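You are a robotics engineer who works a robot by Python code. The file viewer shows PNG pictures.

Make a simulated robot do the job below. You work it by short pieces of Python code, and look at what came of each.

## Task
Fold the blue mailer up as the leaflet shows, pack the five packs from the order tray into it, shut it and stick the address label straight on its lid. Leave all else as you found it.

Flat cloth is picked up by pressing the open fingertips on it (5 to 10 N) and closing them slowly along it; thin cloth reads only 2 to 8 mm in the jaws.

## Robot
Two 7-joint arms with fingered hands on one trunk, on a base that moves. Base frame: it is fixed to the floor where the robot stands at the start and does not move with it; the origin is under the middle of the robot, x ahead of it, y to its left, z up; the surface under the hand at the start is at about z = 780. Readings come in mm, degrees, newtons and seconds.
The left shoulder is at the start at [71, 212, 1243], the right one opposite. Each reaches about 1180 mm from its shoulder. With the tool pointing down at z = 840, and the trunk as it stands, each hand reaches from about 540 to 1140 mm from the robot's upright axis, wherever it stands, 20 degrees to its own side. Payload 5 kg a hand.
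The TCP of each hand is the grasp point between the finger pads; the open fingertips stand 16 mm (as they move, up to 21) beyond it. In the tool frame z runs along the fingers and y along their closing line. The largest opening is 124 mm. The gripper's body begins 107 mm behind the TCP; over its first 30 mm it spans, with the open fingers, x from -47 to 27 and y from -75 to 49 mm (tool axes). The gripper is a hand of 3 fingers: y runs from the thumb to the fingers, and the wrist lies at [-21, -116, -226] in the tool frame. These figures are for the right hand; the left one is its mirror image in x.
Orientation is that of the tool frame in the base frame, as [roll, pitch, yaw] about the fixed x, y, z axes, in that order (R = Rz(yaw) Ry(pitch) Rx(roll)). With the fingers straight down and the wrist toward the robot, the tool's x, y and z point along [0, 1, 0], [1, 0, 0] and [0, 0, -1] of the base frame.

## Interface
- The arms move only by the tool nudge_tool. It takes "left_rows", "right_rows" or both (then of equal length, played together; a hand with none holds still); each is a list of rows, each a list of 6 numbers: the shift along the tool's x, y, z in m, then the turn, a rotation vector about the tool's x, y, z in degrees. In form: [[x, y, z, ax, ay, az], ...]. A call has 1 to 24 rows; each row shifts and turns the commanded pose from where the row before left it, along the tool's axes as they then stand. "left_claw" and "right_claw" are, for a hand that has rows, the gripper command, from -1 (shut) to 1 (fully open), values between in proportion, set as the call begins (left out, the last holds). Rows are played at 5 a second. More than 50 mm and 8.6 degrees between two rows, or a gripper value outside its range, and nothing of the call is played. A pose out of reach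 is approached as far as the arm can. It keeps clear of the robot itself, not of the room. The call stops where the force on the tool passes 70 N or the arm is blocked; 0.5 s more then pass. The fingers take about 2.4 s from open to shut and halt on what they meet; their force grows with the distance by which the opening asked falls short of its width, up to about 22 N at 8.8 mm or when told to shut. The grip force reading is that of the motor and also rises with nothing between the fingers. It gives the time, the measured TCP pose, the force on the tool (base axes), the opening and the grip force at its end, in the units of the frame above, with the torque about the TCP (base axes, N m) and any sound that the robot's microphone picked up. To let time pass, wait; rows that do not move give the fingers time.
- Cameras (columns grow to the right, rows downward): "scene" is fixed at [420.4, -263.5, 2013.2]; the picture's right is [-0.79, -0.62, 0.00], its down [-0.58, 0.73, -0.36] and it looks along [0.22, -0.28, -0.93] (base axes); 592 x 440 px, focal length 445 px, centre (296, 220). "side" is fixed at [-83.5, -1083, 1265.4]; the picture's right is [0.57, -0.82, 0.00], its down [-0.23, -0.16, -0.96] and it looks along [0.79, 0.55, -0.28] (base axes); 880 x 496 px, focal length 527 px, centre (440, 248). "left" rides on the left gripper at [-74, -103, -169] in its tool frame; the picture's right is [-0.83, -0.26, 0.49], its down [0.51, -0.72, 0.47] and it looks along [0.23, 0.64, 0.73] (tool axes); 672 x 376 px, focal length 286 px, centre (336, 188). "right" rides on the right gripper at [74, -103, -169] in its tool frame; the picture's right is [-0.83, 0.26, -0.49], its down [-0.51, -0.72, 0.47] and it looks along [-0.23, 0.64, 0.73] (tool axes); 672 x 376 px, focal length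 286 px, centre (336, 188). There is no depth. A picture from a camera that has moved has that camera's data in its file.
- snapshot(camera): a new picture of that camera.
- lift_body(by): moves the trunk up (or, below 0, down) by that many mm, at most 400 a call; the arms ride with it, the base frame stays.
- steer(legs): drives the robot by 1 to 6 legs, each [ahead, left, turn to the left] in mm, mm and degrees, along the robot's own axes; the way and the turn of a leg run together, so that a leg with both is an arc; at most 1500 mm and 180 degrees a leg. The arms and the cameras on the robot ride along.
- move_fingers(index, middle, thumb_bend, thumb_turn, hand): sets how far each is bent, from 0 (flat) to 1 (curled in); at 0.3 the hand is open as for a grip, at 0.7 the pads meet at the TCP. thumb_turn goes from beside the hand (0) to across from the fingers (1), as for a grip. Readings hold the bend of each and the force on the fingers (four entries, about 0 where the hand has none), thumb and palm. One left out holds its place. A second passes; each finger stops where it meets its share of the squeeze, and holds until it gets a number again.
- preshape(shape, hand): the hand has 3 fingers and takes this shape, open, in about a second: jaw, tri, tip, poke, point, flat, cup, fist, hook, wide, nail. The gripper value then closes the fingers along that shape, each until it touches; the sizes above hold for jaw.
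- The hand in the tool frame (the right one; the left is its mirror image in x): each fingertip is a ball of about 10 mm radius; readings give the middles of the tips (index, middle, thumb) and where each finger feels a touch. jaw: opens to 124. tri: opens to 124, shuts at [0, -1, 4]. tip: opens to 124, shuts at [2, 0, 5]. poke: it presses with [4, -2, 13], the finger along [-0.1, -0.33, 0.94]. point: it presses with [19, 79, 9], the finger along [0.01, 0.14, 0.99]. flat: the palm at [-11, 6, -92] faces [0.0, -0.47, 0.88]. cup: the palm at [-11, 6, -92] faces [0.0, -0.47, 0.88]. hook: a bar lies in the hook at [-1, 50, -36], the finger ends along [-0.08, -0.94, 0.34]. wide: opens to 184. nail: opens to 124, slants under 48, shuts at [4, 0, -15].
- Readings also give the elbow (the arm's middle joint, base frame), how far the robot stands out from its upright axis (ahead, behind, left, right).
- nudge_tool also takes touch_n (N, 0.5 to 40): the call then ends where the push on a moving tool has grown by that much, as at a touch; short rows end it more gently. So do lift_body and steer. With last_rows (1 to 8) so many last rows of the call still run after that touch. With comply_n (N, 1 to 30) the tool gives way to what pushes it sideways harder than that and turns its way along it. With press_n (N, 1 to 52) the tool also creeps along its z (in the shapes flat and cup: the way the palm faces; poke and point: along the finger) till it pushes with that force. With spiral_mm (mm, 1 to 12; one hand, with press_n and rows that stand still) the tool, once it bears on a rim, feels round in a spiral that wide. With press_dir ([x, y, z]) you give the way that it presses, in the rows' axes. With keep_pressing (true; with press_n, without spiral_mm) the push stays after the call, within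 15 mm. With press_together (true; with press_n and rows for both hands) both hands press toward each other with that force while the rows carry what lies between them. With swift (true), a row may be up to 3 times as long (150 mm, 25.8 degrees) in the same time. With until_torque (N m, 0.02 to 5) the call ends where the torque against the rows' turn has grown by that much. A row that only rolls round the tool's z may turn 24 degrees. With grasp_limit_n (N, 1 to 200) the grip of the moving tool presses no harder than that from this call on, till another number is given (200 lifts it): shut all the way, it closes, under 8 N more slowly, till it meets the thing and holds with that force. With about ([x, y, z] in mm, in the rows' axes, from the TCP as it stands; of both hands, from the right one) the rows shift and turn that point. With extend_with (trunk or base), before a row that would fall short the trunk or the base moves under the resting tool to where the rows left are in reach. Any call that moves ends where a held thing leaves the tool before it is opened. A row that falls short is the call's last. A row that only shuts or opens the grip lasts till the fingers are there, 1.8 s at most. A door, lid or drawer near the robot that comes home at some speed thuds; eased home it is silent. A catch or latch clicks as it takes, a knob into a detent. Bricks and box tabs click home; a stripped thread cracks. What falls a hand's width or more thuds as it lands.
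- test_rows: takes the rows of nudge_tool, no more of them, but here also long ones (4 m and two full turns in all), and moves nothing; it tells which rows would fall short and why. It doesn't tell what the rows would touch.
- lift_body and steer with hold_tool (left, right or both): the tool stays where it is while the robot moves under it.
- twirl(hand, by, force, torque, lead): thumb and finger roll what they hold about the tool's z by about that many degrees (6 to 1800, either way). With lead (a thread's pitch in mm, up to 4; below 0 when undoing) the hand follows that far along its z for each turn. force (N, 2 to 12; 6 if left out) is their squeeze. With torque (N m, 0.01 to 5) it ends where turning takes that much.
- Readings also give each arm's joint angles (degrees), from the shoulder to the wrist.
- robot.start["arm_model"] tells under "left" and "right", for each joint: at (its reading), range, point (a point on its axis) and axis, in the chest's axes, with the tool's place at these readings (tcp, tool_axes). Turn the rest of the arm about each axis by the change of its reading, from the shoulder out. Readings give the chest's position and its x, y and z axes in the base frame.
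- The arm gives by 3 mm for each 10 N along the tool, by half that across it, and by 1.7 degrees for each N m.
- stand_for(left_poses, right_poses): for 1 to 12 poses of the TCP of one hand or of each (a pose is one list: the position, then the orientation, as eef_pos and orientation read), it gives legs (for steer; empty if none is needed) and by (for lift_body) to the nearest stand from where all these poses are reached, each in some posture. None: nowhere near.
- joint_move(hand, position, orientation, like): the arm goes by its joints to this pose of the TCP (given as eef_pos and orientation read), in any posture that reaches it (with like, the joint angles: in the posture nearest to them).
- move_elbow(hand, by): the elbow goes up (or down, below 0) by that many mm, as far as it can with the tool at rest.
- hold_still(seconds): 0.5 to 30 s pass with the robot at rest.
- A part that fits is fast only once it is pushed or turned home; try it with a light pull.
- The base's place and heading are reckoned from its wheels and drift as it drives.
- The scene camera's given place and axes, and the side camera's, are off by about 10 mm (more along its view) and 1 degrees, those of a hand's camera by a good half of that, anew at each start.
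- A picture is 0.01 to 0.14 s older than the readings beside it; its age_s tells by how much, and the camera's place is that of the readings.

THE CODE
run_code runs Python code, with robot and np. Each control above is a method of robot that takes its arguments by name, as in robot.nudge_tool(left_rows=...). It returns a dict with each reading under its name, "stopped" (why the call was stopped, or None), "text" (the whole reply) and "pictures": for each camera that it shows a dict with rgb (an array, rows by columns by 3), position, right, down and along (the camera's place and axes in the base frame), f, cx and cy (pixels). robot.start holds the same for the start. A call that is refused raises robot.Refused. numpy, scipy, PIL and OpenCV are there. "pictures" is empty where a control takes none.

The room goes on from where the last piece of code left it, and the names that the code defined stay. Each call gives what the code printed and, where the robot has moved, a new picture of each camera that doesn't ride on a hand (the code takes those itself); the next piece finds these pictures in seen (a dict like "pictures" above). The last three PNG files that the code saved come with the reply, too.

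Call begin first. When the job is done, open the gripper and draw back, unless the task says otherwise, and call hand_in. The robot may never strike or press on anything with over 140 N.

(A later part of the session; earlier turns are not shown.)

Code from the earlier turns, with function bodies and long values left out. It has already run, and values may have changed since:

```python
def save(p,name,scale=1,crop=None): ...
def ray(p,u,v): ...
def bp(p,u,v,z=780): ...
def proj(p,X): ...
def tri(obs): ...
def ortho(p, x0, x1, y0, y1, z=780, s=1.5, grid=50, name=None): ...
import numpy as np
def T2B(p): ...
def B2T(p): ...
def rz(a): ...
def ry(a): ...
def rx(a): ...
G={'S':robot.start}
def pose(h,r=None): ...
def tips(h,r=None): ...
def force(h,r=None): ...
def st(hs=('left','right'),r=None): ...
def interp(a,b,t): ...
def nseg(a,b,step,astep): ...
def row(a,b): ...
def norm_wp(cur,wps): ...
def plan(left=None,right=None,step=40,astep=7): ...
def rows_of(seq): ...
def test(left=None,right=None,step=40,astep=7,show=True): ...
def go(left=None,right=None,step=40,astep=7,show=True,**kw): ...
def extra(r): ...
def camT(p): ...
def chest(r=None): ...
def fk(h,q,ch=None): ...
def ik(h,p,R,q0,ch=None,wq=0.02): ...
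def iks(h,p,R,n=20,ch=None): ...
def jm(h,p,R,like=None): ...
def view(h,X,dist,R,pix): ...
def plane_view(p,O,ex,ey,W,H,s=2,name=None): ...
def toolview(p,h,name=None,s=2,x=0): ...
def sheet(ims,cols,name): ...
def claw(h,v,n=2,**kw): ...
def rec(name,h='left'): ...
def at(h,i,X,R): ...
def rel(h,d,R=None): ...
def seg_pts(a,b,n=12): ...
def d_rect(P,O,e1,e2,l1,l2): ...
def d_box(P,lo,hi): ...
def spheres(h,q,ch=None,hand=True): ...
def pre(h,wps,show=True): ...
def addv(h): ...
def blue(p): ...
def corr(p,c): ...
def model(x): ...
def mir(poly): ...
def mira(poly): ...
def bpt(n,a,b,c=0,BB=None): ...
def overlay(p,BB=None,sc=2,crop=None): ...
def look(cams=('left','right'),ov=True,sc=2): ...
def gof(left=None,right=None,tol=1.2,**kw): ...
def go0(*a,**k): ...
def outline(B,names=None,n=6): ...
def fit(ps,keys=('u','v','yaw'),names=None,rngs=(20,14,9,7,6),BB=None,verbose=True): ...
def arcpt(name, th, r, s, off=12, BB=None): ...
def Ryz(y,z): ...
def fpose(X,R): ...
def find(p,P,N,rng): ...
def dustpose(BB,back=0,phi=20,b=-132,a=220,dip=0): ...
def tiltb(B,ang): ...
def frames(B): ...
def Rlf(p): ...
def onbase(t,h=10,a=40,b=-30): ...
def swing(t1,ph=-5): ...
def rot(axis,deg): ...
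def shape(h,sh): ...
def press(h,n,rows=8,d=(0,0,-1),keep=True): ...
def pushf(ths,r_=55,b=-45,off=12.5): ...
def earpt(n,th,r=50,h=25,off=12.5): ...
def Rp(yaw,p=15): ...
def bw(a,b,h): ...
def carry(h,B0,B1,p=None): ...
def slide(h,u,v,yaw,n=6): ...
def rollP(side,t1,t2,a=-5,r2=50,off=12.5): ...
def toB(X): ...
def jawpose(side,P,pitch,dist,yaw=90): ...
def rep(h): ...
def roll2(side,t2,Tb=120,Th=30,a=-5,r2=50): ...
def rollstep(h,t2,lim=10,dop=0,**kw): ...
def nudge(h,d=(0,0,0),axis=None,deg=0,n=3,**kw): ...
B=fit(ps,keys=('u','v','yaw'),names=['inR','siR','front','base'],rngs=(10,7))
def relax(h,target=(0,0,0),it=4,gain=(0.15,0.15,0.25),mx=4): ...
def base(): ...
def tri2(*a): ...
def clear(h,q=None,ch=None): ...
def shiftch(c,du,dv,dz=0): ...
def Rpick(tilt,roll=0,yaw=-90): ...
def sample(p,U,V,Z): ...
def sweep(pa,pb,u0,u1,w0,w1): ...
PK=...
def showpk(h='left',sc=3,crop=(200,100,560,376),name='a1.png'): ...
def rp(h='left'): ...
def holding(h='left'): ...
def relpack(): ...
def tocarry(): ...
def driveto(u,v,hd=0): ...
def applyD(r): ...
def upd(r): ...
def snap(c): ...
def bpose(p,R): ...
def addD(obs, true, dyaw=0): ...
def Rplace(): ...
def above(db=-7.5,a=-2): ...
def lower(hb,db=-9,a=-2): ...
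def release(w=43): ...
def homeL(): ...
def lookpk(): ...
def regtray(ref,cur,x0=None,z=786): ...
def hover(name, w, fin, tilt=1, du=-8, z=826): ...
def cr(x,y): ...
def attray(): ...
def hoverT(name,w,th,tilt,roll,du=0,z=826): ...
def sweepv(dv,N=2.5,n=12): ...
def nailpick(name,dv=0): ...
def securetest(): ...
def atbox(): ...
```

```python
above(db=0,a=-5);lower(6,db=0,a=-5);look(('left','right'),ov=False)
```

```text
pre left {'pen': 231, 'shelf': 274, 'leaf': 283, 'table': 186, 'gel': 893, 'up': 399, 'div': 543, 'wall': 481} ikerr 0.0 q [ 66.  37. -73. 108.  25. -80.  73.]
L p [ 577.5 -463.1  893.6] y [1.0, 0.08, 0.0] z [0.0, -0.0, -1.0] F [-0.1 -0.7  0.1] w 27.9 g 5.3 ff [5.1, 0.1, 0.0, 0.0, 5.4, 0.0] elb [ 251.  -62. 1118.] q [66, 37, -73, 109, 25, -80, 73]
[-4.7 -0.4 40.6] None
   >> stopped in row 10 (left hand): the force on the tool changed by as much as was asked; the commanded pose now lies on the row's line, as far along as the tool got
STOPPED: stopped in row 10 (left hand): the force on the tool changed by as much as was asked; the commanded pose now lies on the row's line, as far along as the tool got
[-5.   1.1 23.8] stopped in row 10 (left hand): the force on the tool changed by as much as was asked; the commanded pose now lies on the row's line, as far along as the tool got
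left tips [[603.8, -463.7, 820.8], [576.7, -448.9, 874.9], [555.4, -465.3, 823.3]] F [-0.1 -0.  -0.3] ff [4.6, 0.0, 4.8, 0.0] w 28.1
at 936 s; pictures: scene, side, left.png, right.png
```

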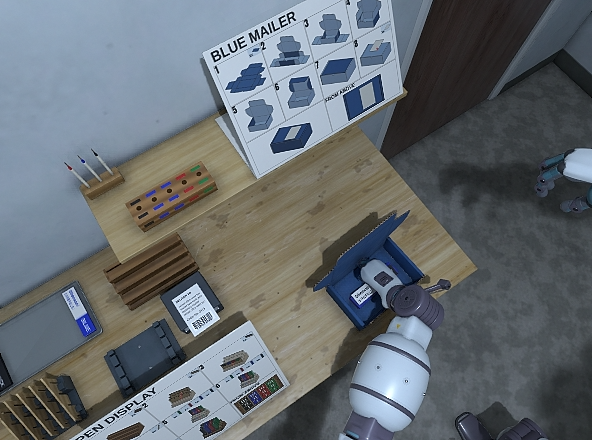

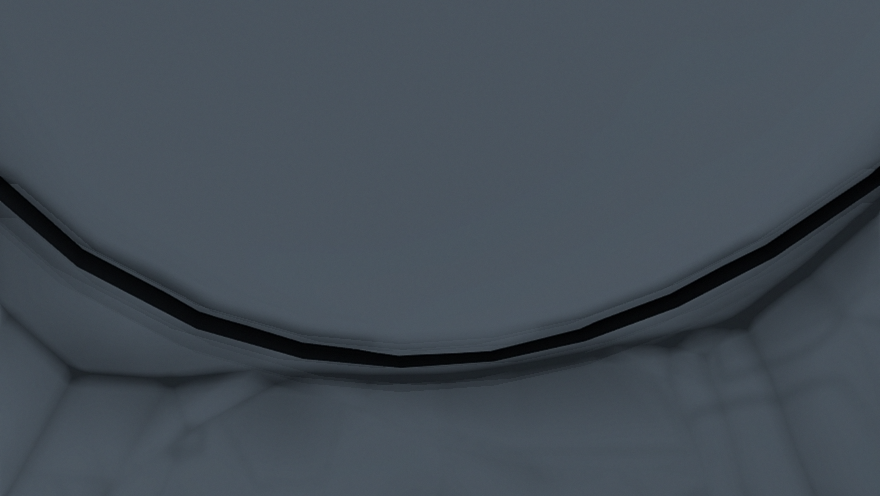

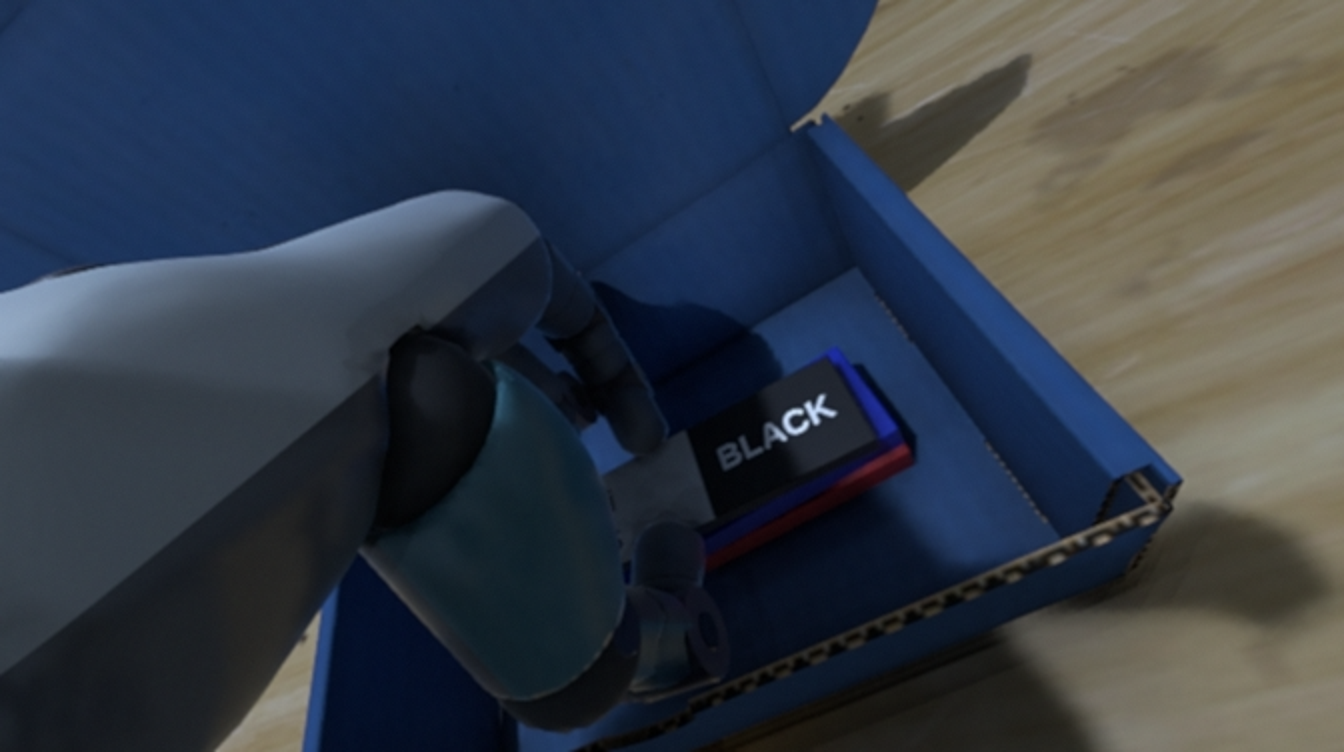

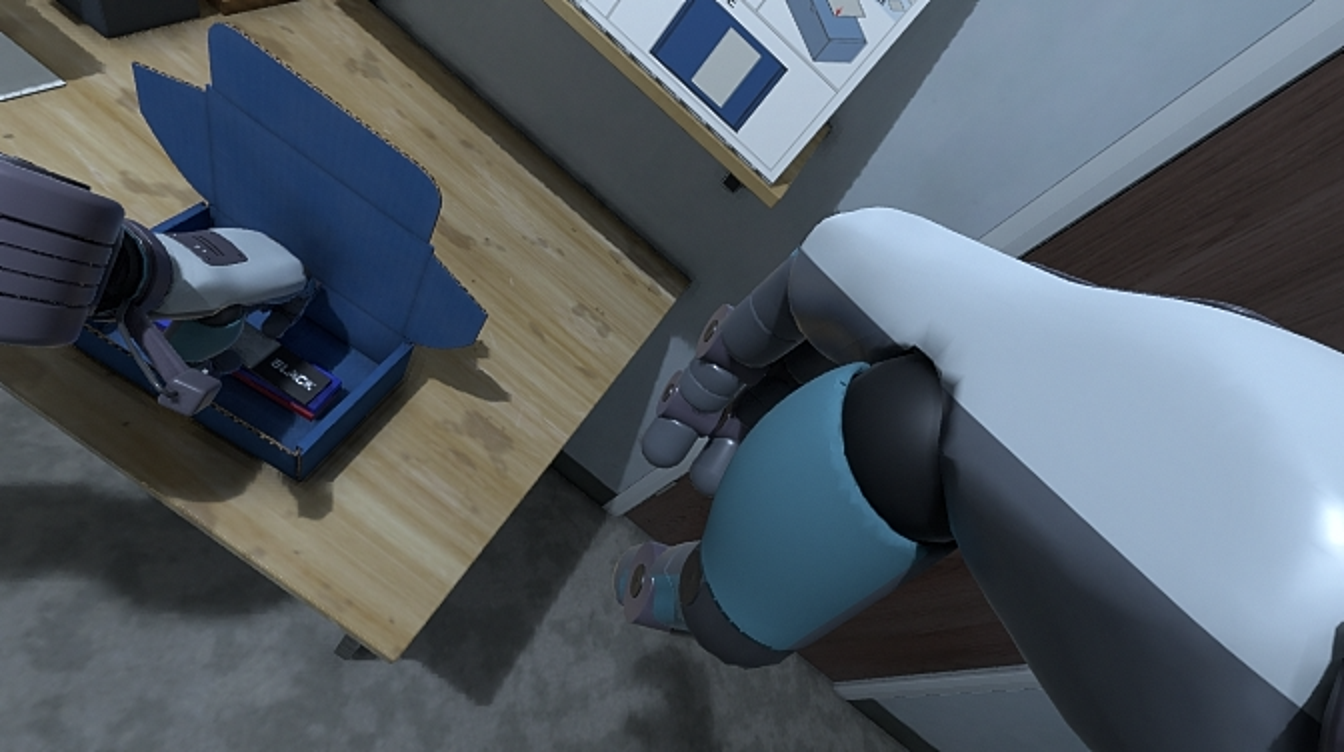

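```python
release(w=40);homeL();shape('left','jaw')
def attray():
    driveto(152,250,0);print(min(clear('left').values()),min(clear('right').values()))
    lookpk();o,c,dy,q=regtray(G['trayref'],G['left']);assert q>0.75;addD(o,c,dy)
    if base()[0]<128:
        driveto(142,base()[1],base()[2]);G['left']=snap('left');o,c,dy,q=regtray(G['trayref'],G['left']);assert q>0.75;addD(o,c,dy)
attray()
P=PK['black']
for w,tilt,roll in ((62,14,3),(62,18,3),(100,14,2),(100,18,2),(100,22,2)):
    R=rx(-roll)@Rpick(tilt);T=np.array([974,473+19+8,795]);X=T-R@[0,-(w/2+11),3.3]
    print(w,tilt,end=' ');pre('left',[(X+[0,0,100],R),(X,R)])
```

```text
left tips [[609.4, -463.1, 819.6], [575.4, -447.6, 862.8], [549.5, -467.2, 821.7]] F [ 0.1 -1.1 -0.1] ff [0.1, 0.0, 0.3, 0.0] w 39.0
pre left {'pen': 288, 'shelf': 320, 'leaf': 328, 'table': 331, 'gel': 890, 'up': 393, 'div': 542, 'wall': 529} ikerr 0.0 q [ 80.  55. -54. 132.  56. -97.  64.]
base [149.6 235.    0.1] None
251 211
pre left {'pen': 216, 'shelf': 334, 'leaf': 690, 'table': 273, 'gel': 137, 'up': 180, 'div': 166, 'wall': 115} ikerr 0.0 q [ 74.  40. -59.  79.  93. -68. -67.]
  off target left 3.7 0.4
reg [ 6.6 -6.8 -0.3] 0.969
drift step [-6.6  6.8] 0.28 base [143.4 237.8   0.3]
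62 14 pre left {'pen': 258, 'shelf': 352, 'leaf': 709, 'table': 93, 'gel': 12, 'up': 71, 'div': 64, 'wall': 90} ikerr 0.0 q [ 66.  32. -58.  55.  99. -61. -92.]
62 18 pre left {'pen': 260, 'shelf': 352, 'leaf': 709, 'table': 91, 'gel': 22, 'up': 65, 'div': 58, 'wall': 106} ikerr 0.0 q [ 64.  34. -58.  59.  98. -57. -93.]
100 14 pre left {'pen': 244, 'shelf': 345, 'leaf': 702, 'table': 93, 'gel': 20, 'up': 69, 'div': 47, 'wall': 90} ikerr 0.0 q [ 67.  31. -59.  56.  97. -60. -89.]
100 18 pre left {'pen': 246, 'shelf': 345, 'leaf': 702, 'table': 91, 'gel': 31, 'up': 62, 'div': 41, 'wall': 106} ikerr 0.0 q [ 65.  33. -59.  60.  96. -56. -90.]
100 22 pre left {'pen': 248, 'shelf': 345, 'leaf': 702, 'table': 88, 'gel': 39, 'up': 53, 'div': 37, 'wall': 121} ikerr 0.0 q [ 63.  35. -58.  64.  95. -52. -91.]
at 957 s; pictures: scene, side, o1.png
```

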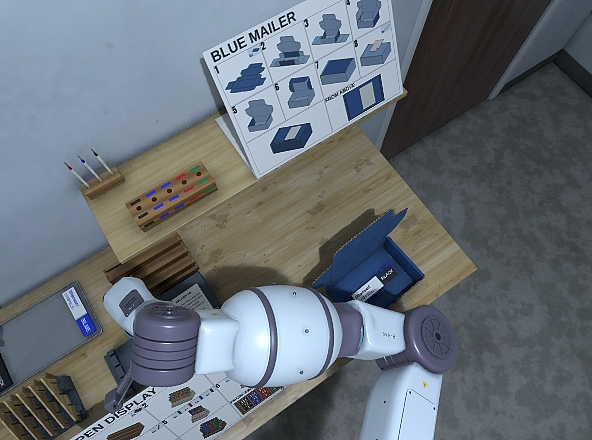

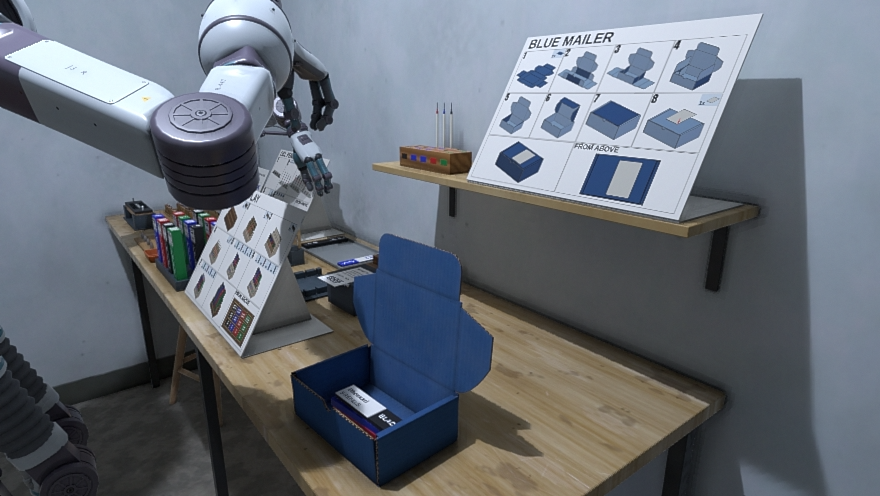

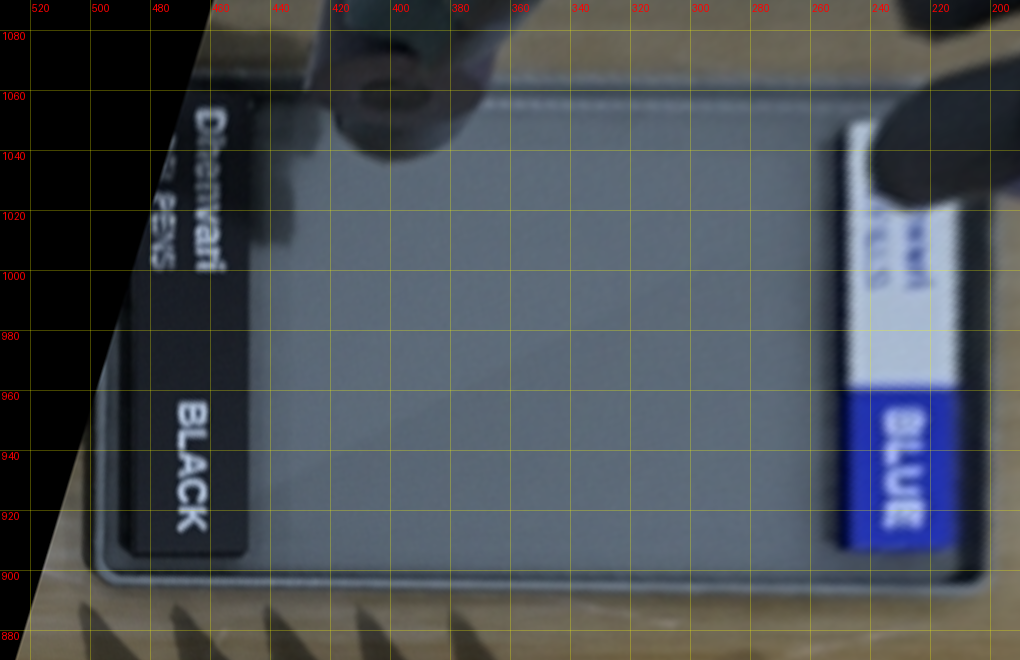

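```python
hoverT('black',90,8,21,3.5,z=822);showpk()
```

```text
pre left {'pen': 254, 'shelf': 348, 'leaf': 705, 'table': 90, 'gel': 33, 'up': 55, 'div': 45, 'wall': 117} ikerr 0.0 q [ 63.  34. -57.  62.  97. -53. -92.]
  off target left 3.9 0.4
left tips [[966.4, 390.3, 822.5], [990.4, 390.3, 832.6], [974.4, 500.2, 820.0]] F [-0.3  0.1  0.7] ff [0.1, 0.0, 0.0, 0.0] w 90.0
at 963 s; pictures: scene, side, a1.png
```

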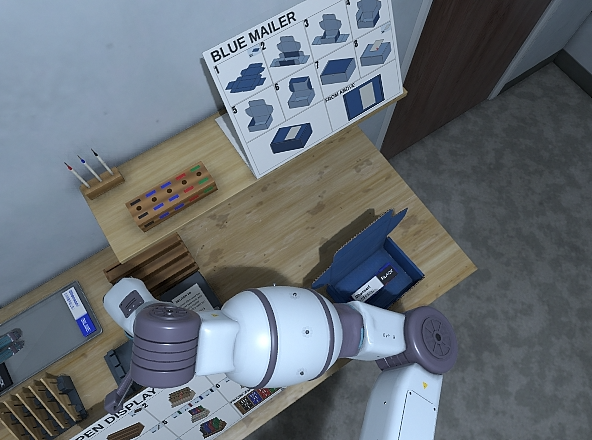

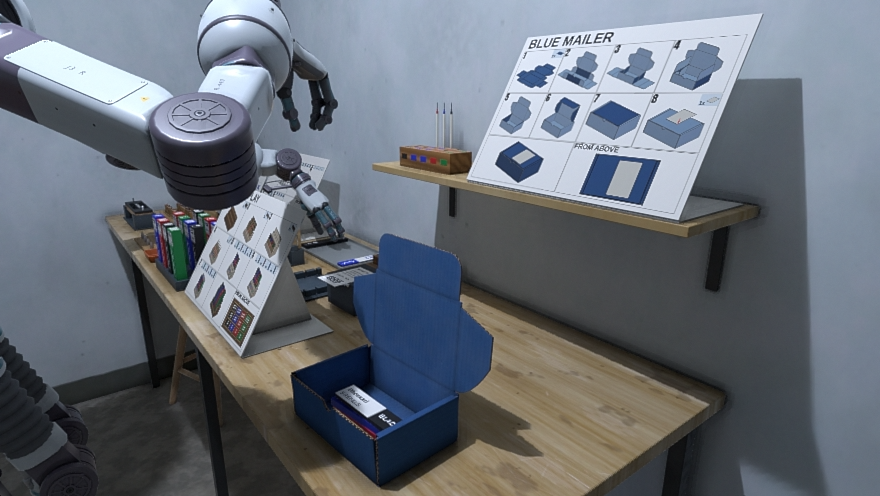

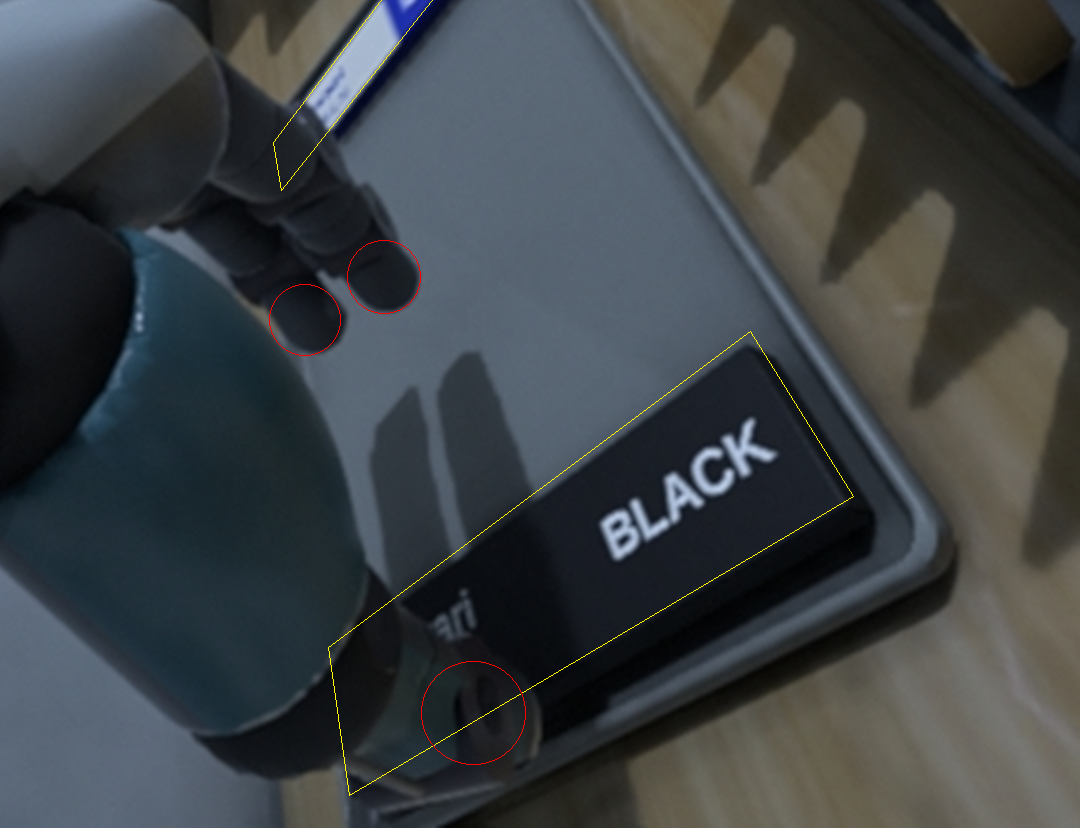

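```python
X,R=G['X'],G['R']
go(left=[(X+[0,0,814],R)],step=4,show=False)
go(left=[(X+[0,0,798],R)],step=1.5,touch_n=2,show=False);rp()
sweepv(-24,N=2,n=12);showpk()
```

```text
>> stopped in row 12 (left hand): the force on the tool changed by as much as was asked; the commanded pose now lies on the row's line, as far along as the tool got
STOPPED: stopped in row 12 (left hand): the force on the tool changed by as much as was asked; the commanded pose now lies on the row's line, as far along as the tool got
left tips [[965.9, 390.9, 802.3], [989.9, 390.9, 812.5], [974.4, 500.4, 800.3]] F [ 1.5 -0.4  1.8] ff [0.0, 0.0, 1.8, 0.1] w 91.8
left tips [[965.9, 367.6, 803.7], [989.8, 367.6, 813.9], [974.4, 477.2, 801.9]] F [-0.4  1.   2.9] ff [0.0, 0.0, 2.8, 0.0] w 91.5
at 970 s; pictures: scene, side, a1.png
```

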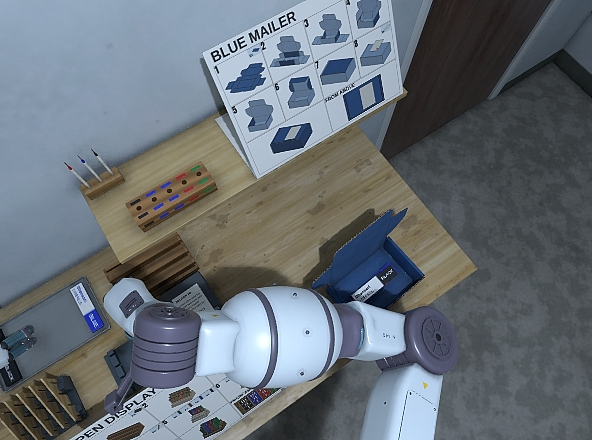

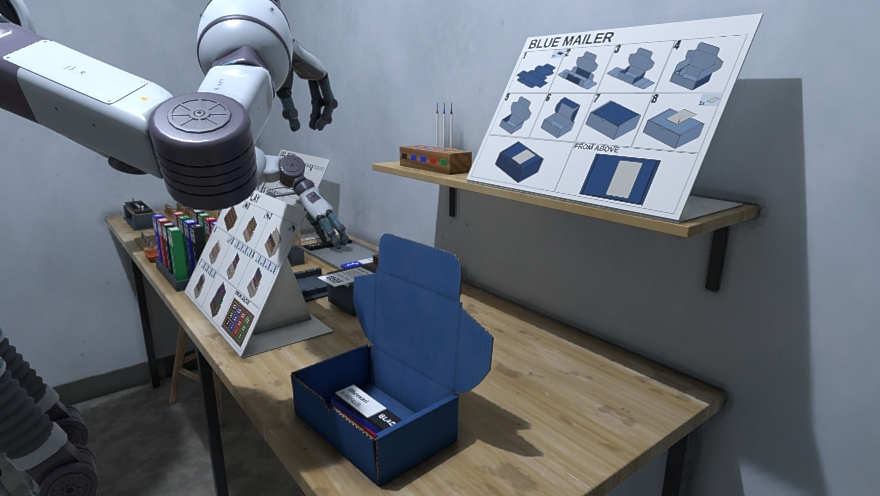

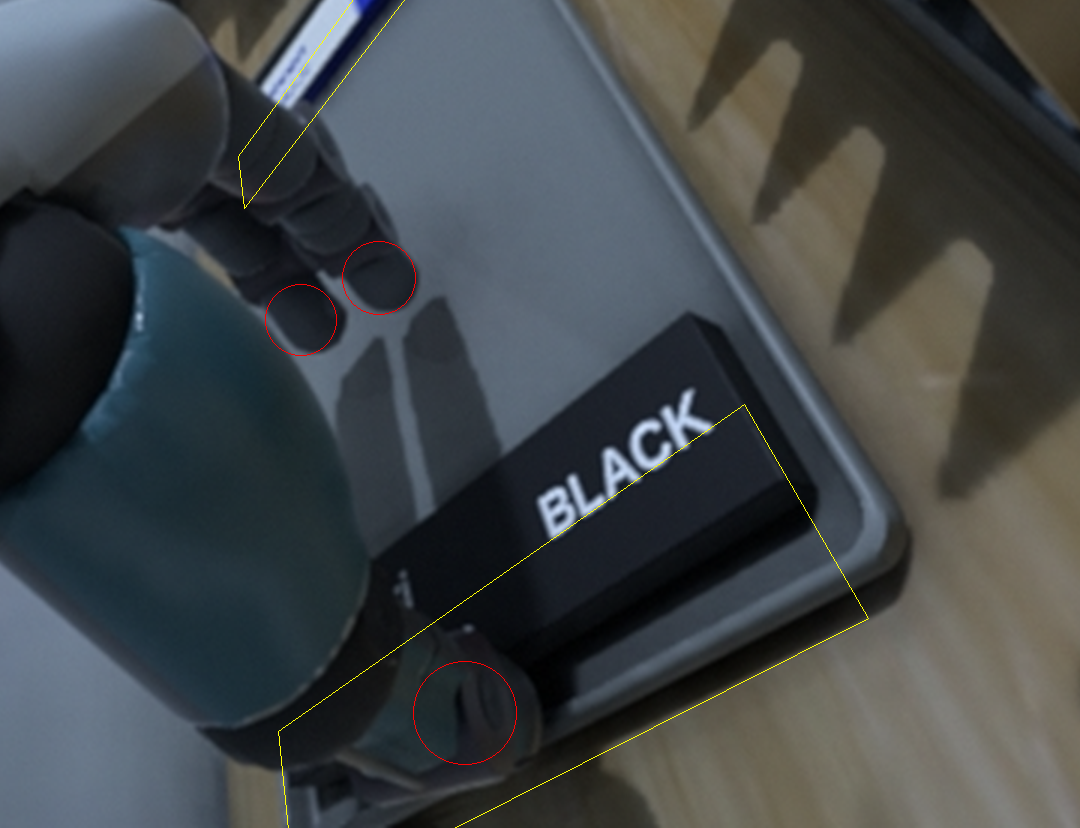

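```python
sweepv(23,N=2.5,n=12);showpk(name='a2.png')
p,R=pose('left')
go(left=[(p+[0,0,3],R)],step=1,show=False);rp()
p,R=pose('left')
go(left=[(p+[0,-18,0],R)],step=1.5,show=False,touch_n=3);rp();showpk()
```

```text
left tips [[966.1, 389.6, 803.8], [990.0, 389.5, 814.0], [974.6, 499.7, 803.5]] F [ 0.5 -0.6  1.4] ff [0.0, 0.0, 2.0, 0.0] w 89.1
left tips [[964.7, 388.9, 807.0], [988.7, 388.9, 817.1], [973.5, 498.8, 805.1]] F [0.9 0.6 0.4] ff [0.0, 0.0, 0.1, 0.1] w 93.3
left tips [[966.5, 371.7, 805.3], [990.5, 371.7, 815.4], [974.7, 480.6, 804.1]] F [0.3 0.5 0.4] ff [0.0, 0.0, 0.4, 0.0] w 87.4
at 978 s; pictures: scene, side, a2.png, a1.png
```

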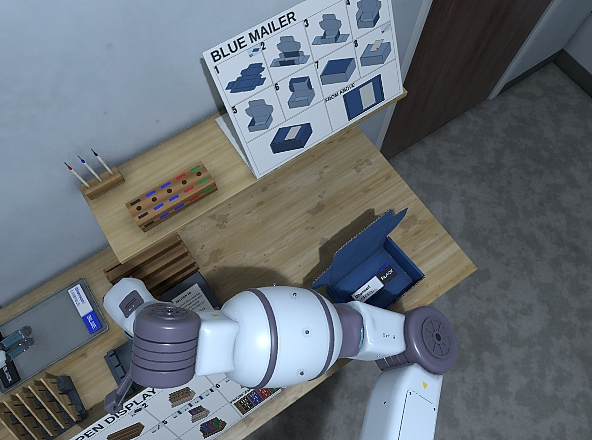

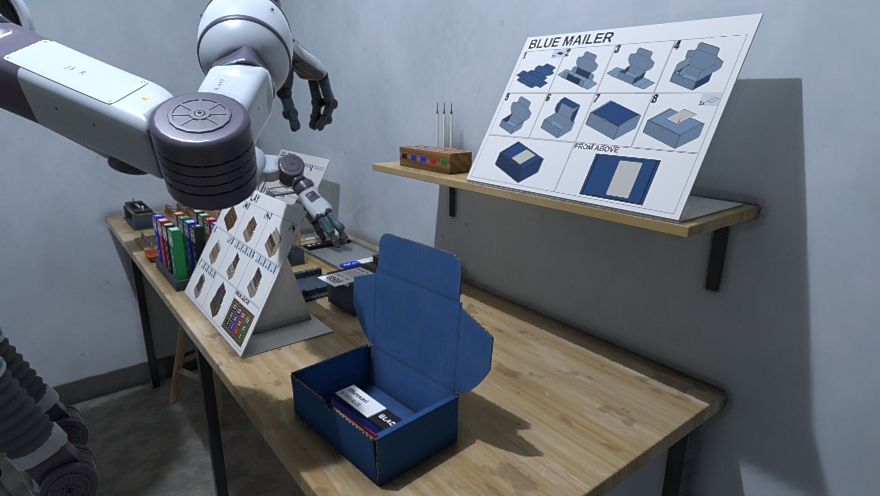

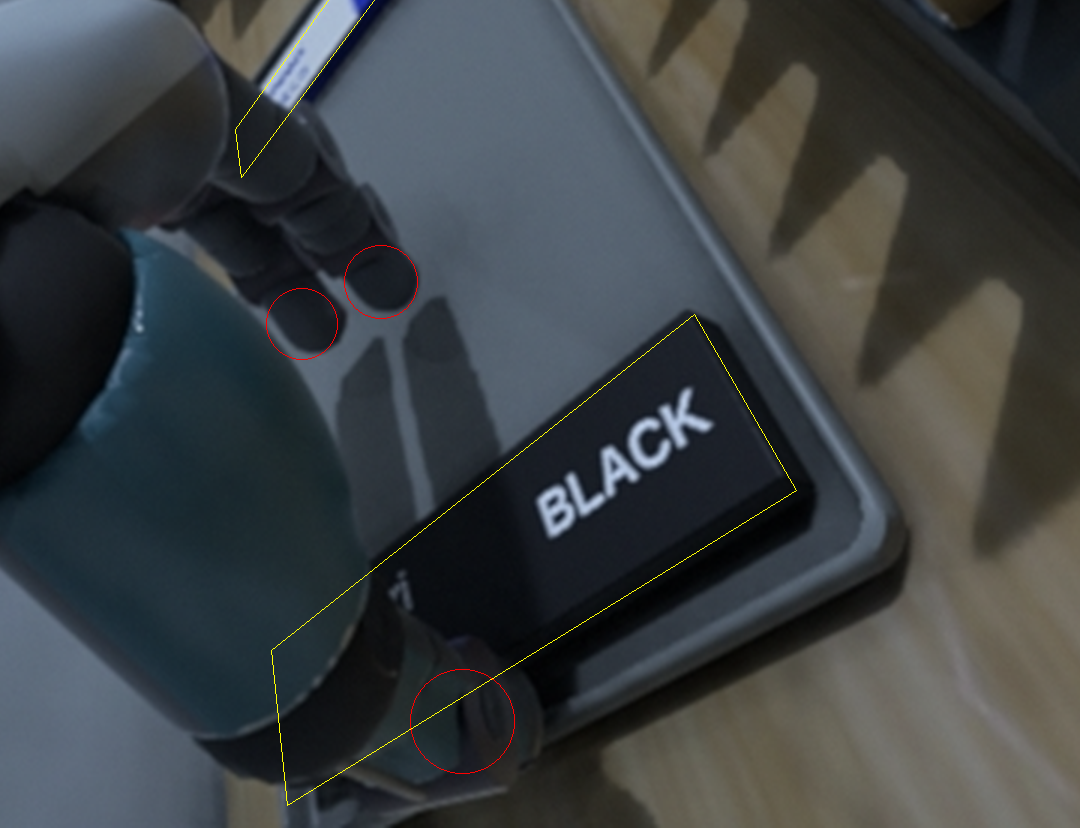

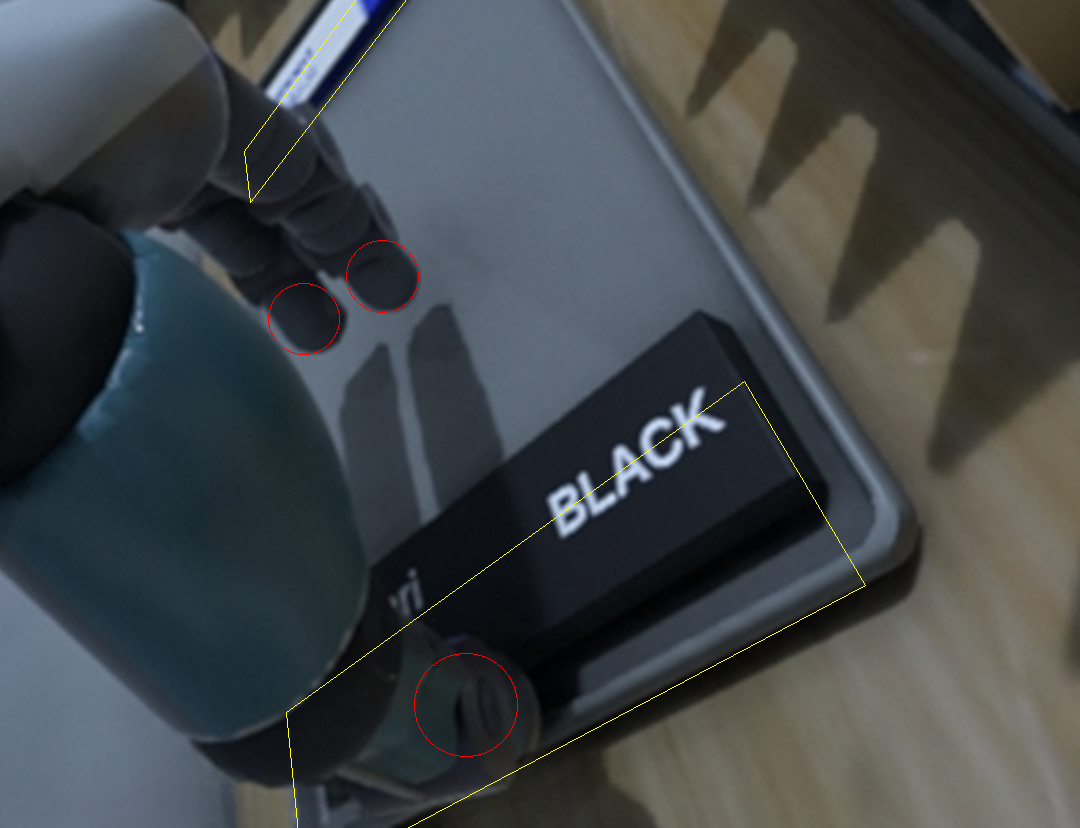

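```python
press('left',2.5,rows=5,keep=False)
sweepv(18.5,N=2.5,n=10)
t=tips('left');p,R=pose('left');T=t[2]+[0,0,2.5]
R2=rx(5.3)@R;p2=T-R2@(R.T@(t[2]-p))
go(left=[(p+[0,0,3],R),(p2,R2)],step=1.5,astep=1,show=False,touch_n=3);rp()
press('left',4,rows=6,keep=False);rp();showpk()
```

```text
L p [973.3 425.9 807.7] y [0.0, -1.0, 0.06] z [0.36, -0.05, -0.93] F [ 0.2 -1.1  3. ] w 91.5 g 0.0 ff [0.0, 0.1, 0.0, 0.1, 2.8, 0.1] elb [ 499.  691. 1098.] q [63, 33, -57, 63, 95, -53, -89]
left tips [[965.9, 390.0, 802.5], [989.8, 390.0, 812.6], [973.9, 500.5, 801.7]] F [ 0.1 -0.2  3.1] ff [0.0, 0.0, 2.4, 0.1] w 88.0
left tips [[967.7, 390.5, 796.2], [989.8, 388.8, 805.2], [975.0, 498.7, 802.0]] F [0.  0.9 1.3] ff [0.8, 0.1, 1.2, 0.0] w 89.7
L p [973.3 442.  804.7] y [0.0, -1.0, -0.02] z [0.36, 0.02, -0.93] F [ 0.6 -0.   5.6] w 91.5 g 0.1 ff [4.1, 0.1, 0.1, 0.1, 0.9, 0.1] elb [ 500.  694. 1105.] q [64, 34, -58, 64, 91, -54, -87]
left tips [[967.1, 386.2, 796.0], [990.2, 387.5, 805.5], [974.0, 498.3, 801.9]] F [ 0.1 -0.1  4.7] ff [4.0, 0.0, 1.0, 0.1] w 91.5
at 987 s; pictures: scene, side, a1.png
```

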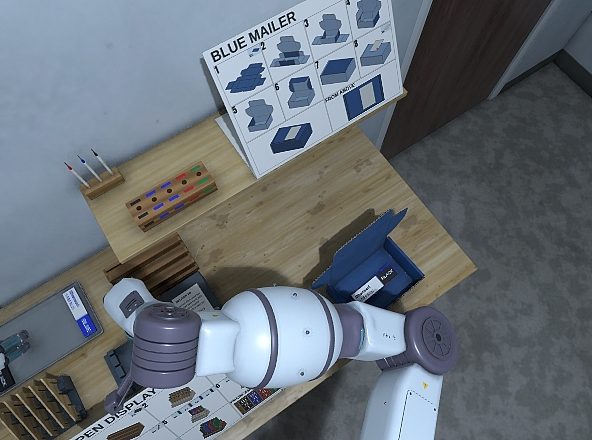

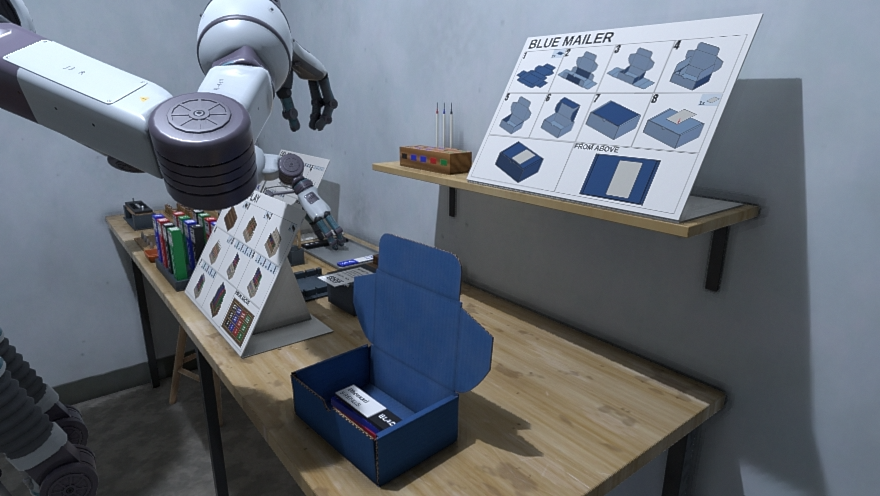

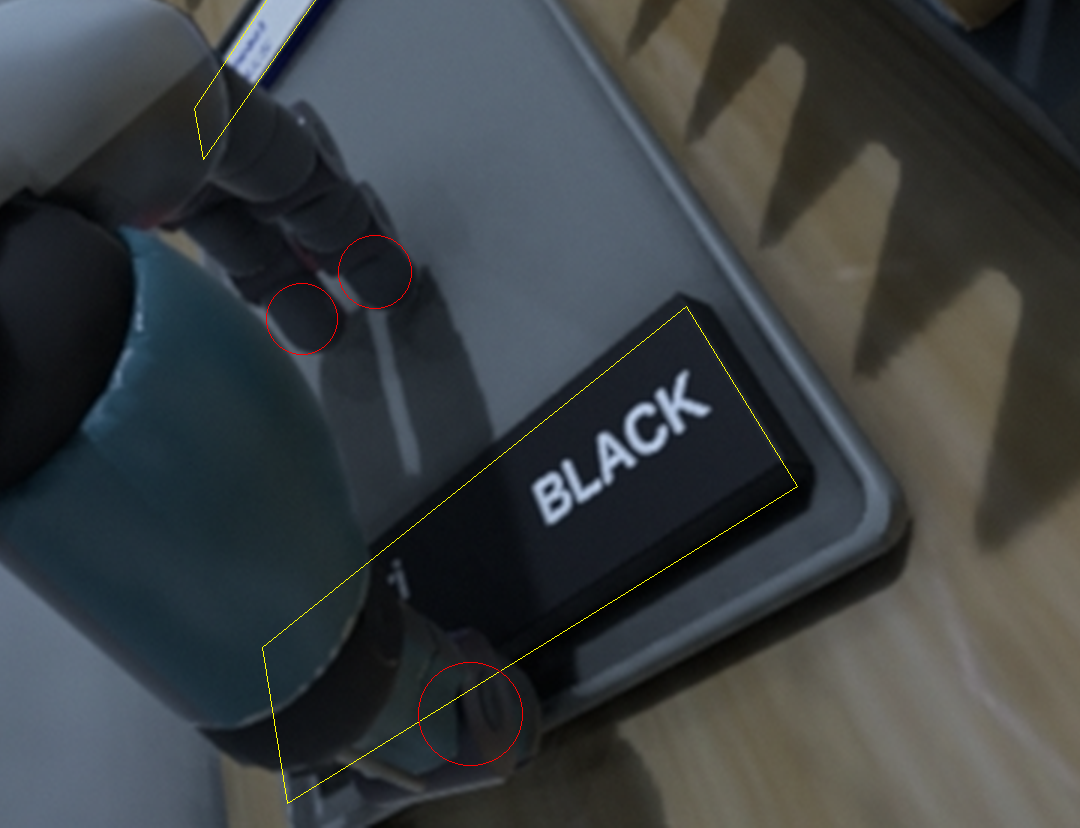

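```python
def stepclose(w0,w1,sgn,N=4,dw=8):
    w=w0
    while w>w1+0.1:
        w=max(w1,w-dw);R=pose('left')[1]
        r=upd(robot.nudge_tool(left_rows=[list(map(float,R.T@np.array([0,sgn*dw/2/1000,0])))+[0,0,0],[0]*6,[0]*6],left_claw=w/62-1,press_n=N,press_dir=[float(x) for x in R.T@np.array([0,0,-1.])],grasp_limit_n=10));extra(r)
        t=tips('left');print(w,t[0].round(1),t[2].round(1),force('left').round(1),[r['left_finger forces'][i] for i in(0,1,4)])
stepclose(90,58,-1);showpk()
```

```text
82 [967.6 391.7 797.2] [975.9 488.5 803.7] [-0.2  2.2  5.2] [2.9, 0.0, 3.9]
74 [966.8 389.5 795.7] [974.  483.7 801.6] [0.4 1.7 4.4] [2.8, 0.0, 2.3]
66 [968.8 385.6 797.2] [976.1 479.8 803.1] [-0.4  1.5  3.2] [2.4, 0.1, 2.6]
58 [967.2 380.6 796.1] [975.3 474.6 801.6] [0.6 2.1 2.7] [1.9, 0.0, 2.7]
at 991 s; pictures: scene, side, a1.png
```

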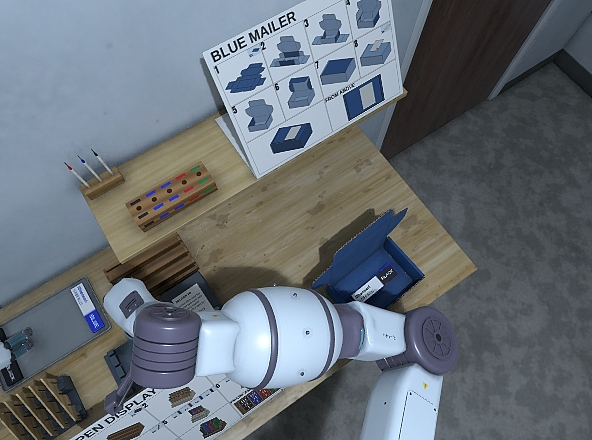

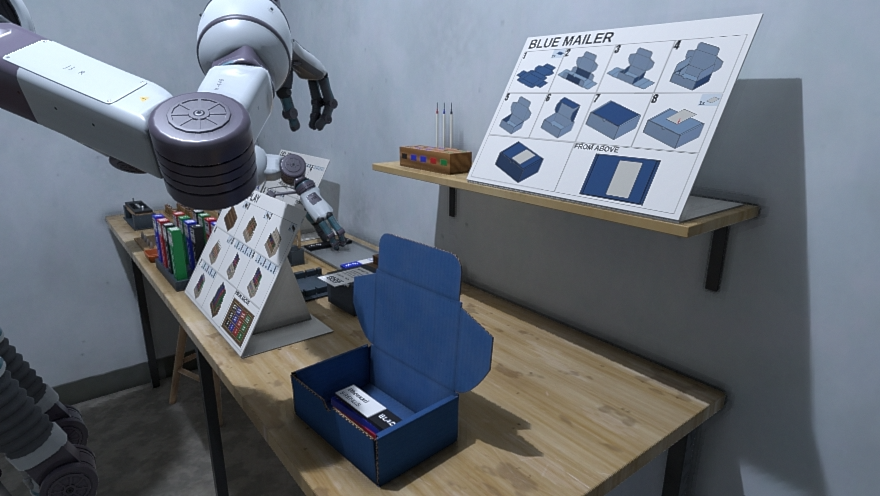

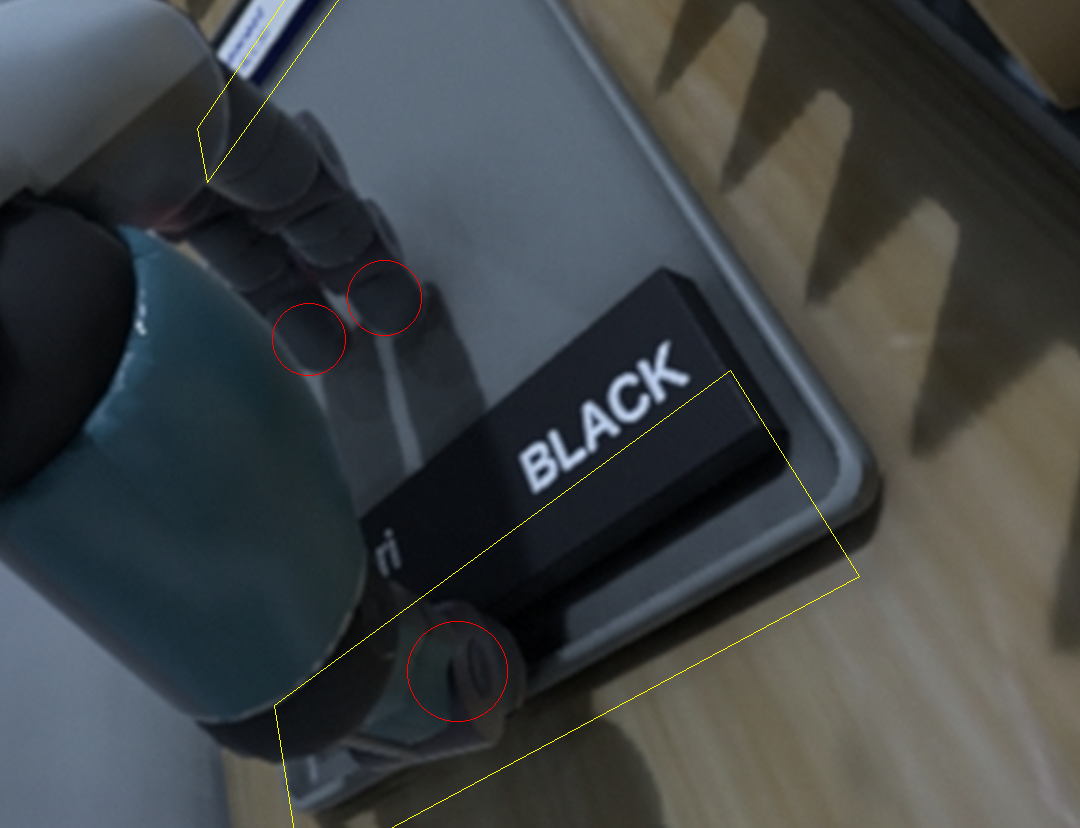

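```python
def rollabout(i,deg,dz=0):
    t=tips('left');p,R=pose('left');R2=rx(deg)@R;p2=t[i]+[0,0,dz]-R2@(R.T@(t[i]-p))
    go(left=[(p2,R2)],step=1.5,astep=0.7,show=False);rp()
r=claw('left',75/62-1,n=3)
rollabout(2,-2)
press('left',3,rows=5,keep=False)
sweepv(23,N=3,n=12);showpk(name='a2.png')
rollabout(2,5,dz=3.5)
press('left',4,rows=6,keep=False);rp();showpk()
```

```text
>> stopped in row 3 (left hand): the held thing left the tool; the commanded pose is now the measured one
STOPPED: stopped in row 3 (left hand): the held thing left the tool; the commanded pose is now the measured one
left tips [[968.3, 377.9, 796.9], [990.9, 378.6, 805.5], [975.1, 475.7, 801.4]] F [-0.2  0.3  0.9] ff [0.0, 0.1, 0.5, 0.0] w 76.1
L p [973.7 426.1 803.9] y [0.0, -1.0, -0.01] z [0.36, 0.01, -0.93] F [ 0.6 -0.4  4.2] w 75.2 g 0.0 ff [1.6, 0.0, 0.0, 0.0, 2.6, 0.0] elb [ 502.  689. 1101.] q [64, 33, -58, 64, 90, -53, -86]
left tips [[968.2, 401.7, 796.3], [990.8, 401.2, 803.7], [975.3, 498.7, 801.1]] F [-0.6 -0.1  1.8] ff [0.1, 0.1, 2.0, 0.1] w 73.7
  off target left 5.2 0.8
left tips [[967.9, 403.5, 795.8], [989.5, 403.3, 804.0], [975.6, 498.3, 807.8]] F [ 0.6 -0.2  8.1] ff [9.0, 0.1, 0.0, 0.1] w 74.9
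L p [974.5 448.4 808.1] y [-0.0, -1.0, -0.09] z [0.36, 0.08, -0.93] F [ 0.  -0.1  3.4] w 74.9 g 0.0 ff [3.7, 0.1, 0.0, 0.0, 0.1, 0.1] elb [ 504.  698. 1108.] q [65, 34, -60, 65, 86, -54, -84]
left tips [[967.3, 401.9, 796.6], [990.6, 400.9, 804.4], [976.8, 495.9, 808.8]] F [-0.5 -1.   4.3] ff [4.2, 0.0, 0.0, 0.1] w 74.8
at 1003 s; pictures: scene, side, a2.png, a1.png
```

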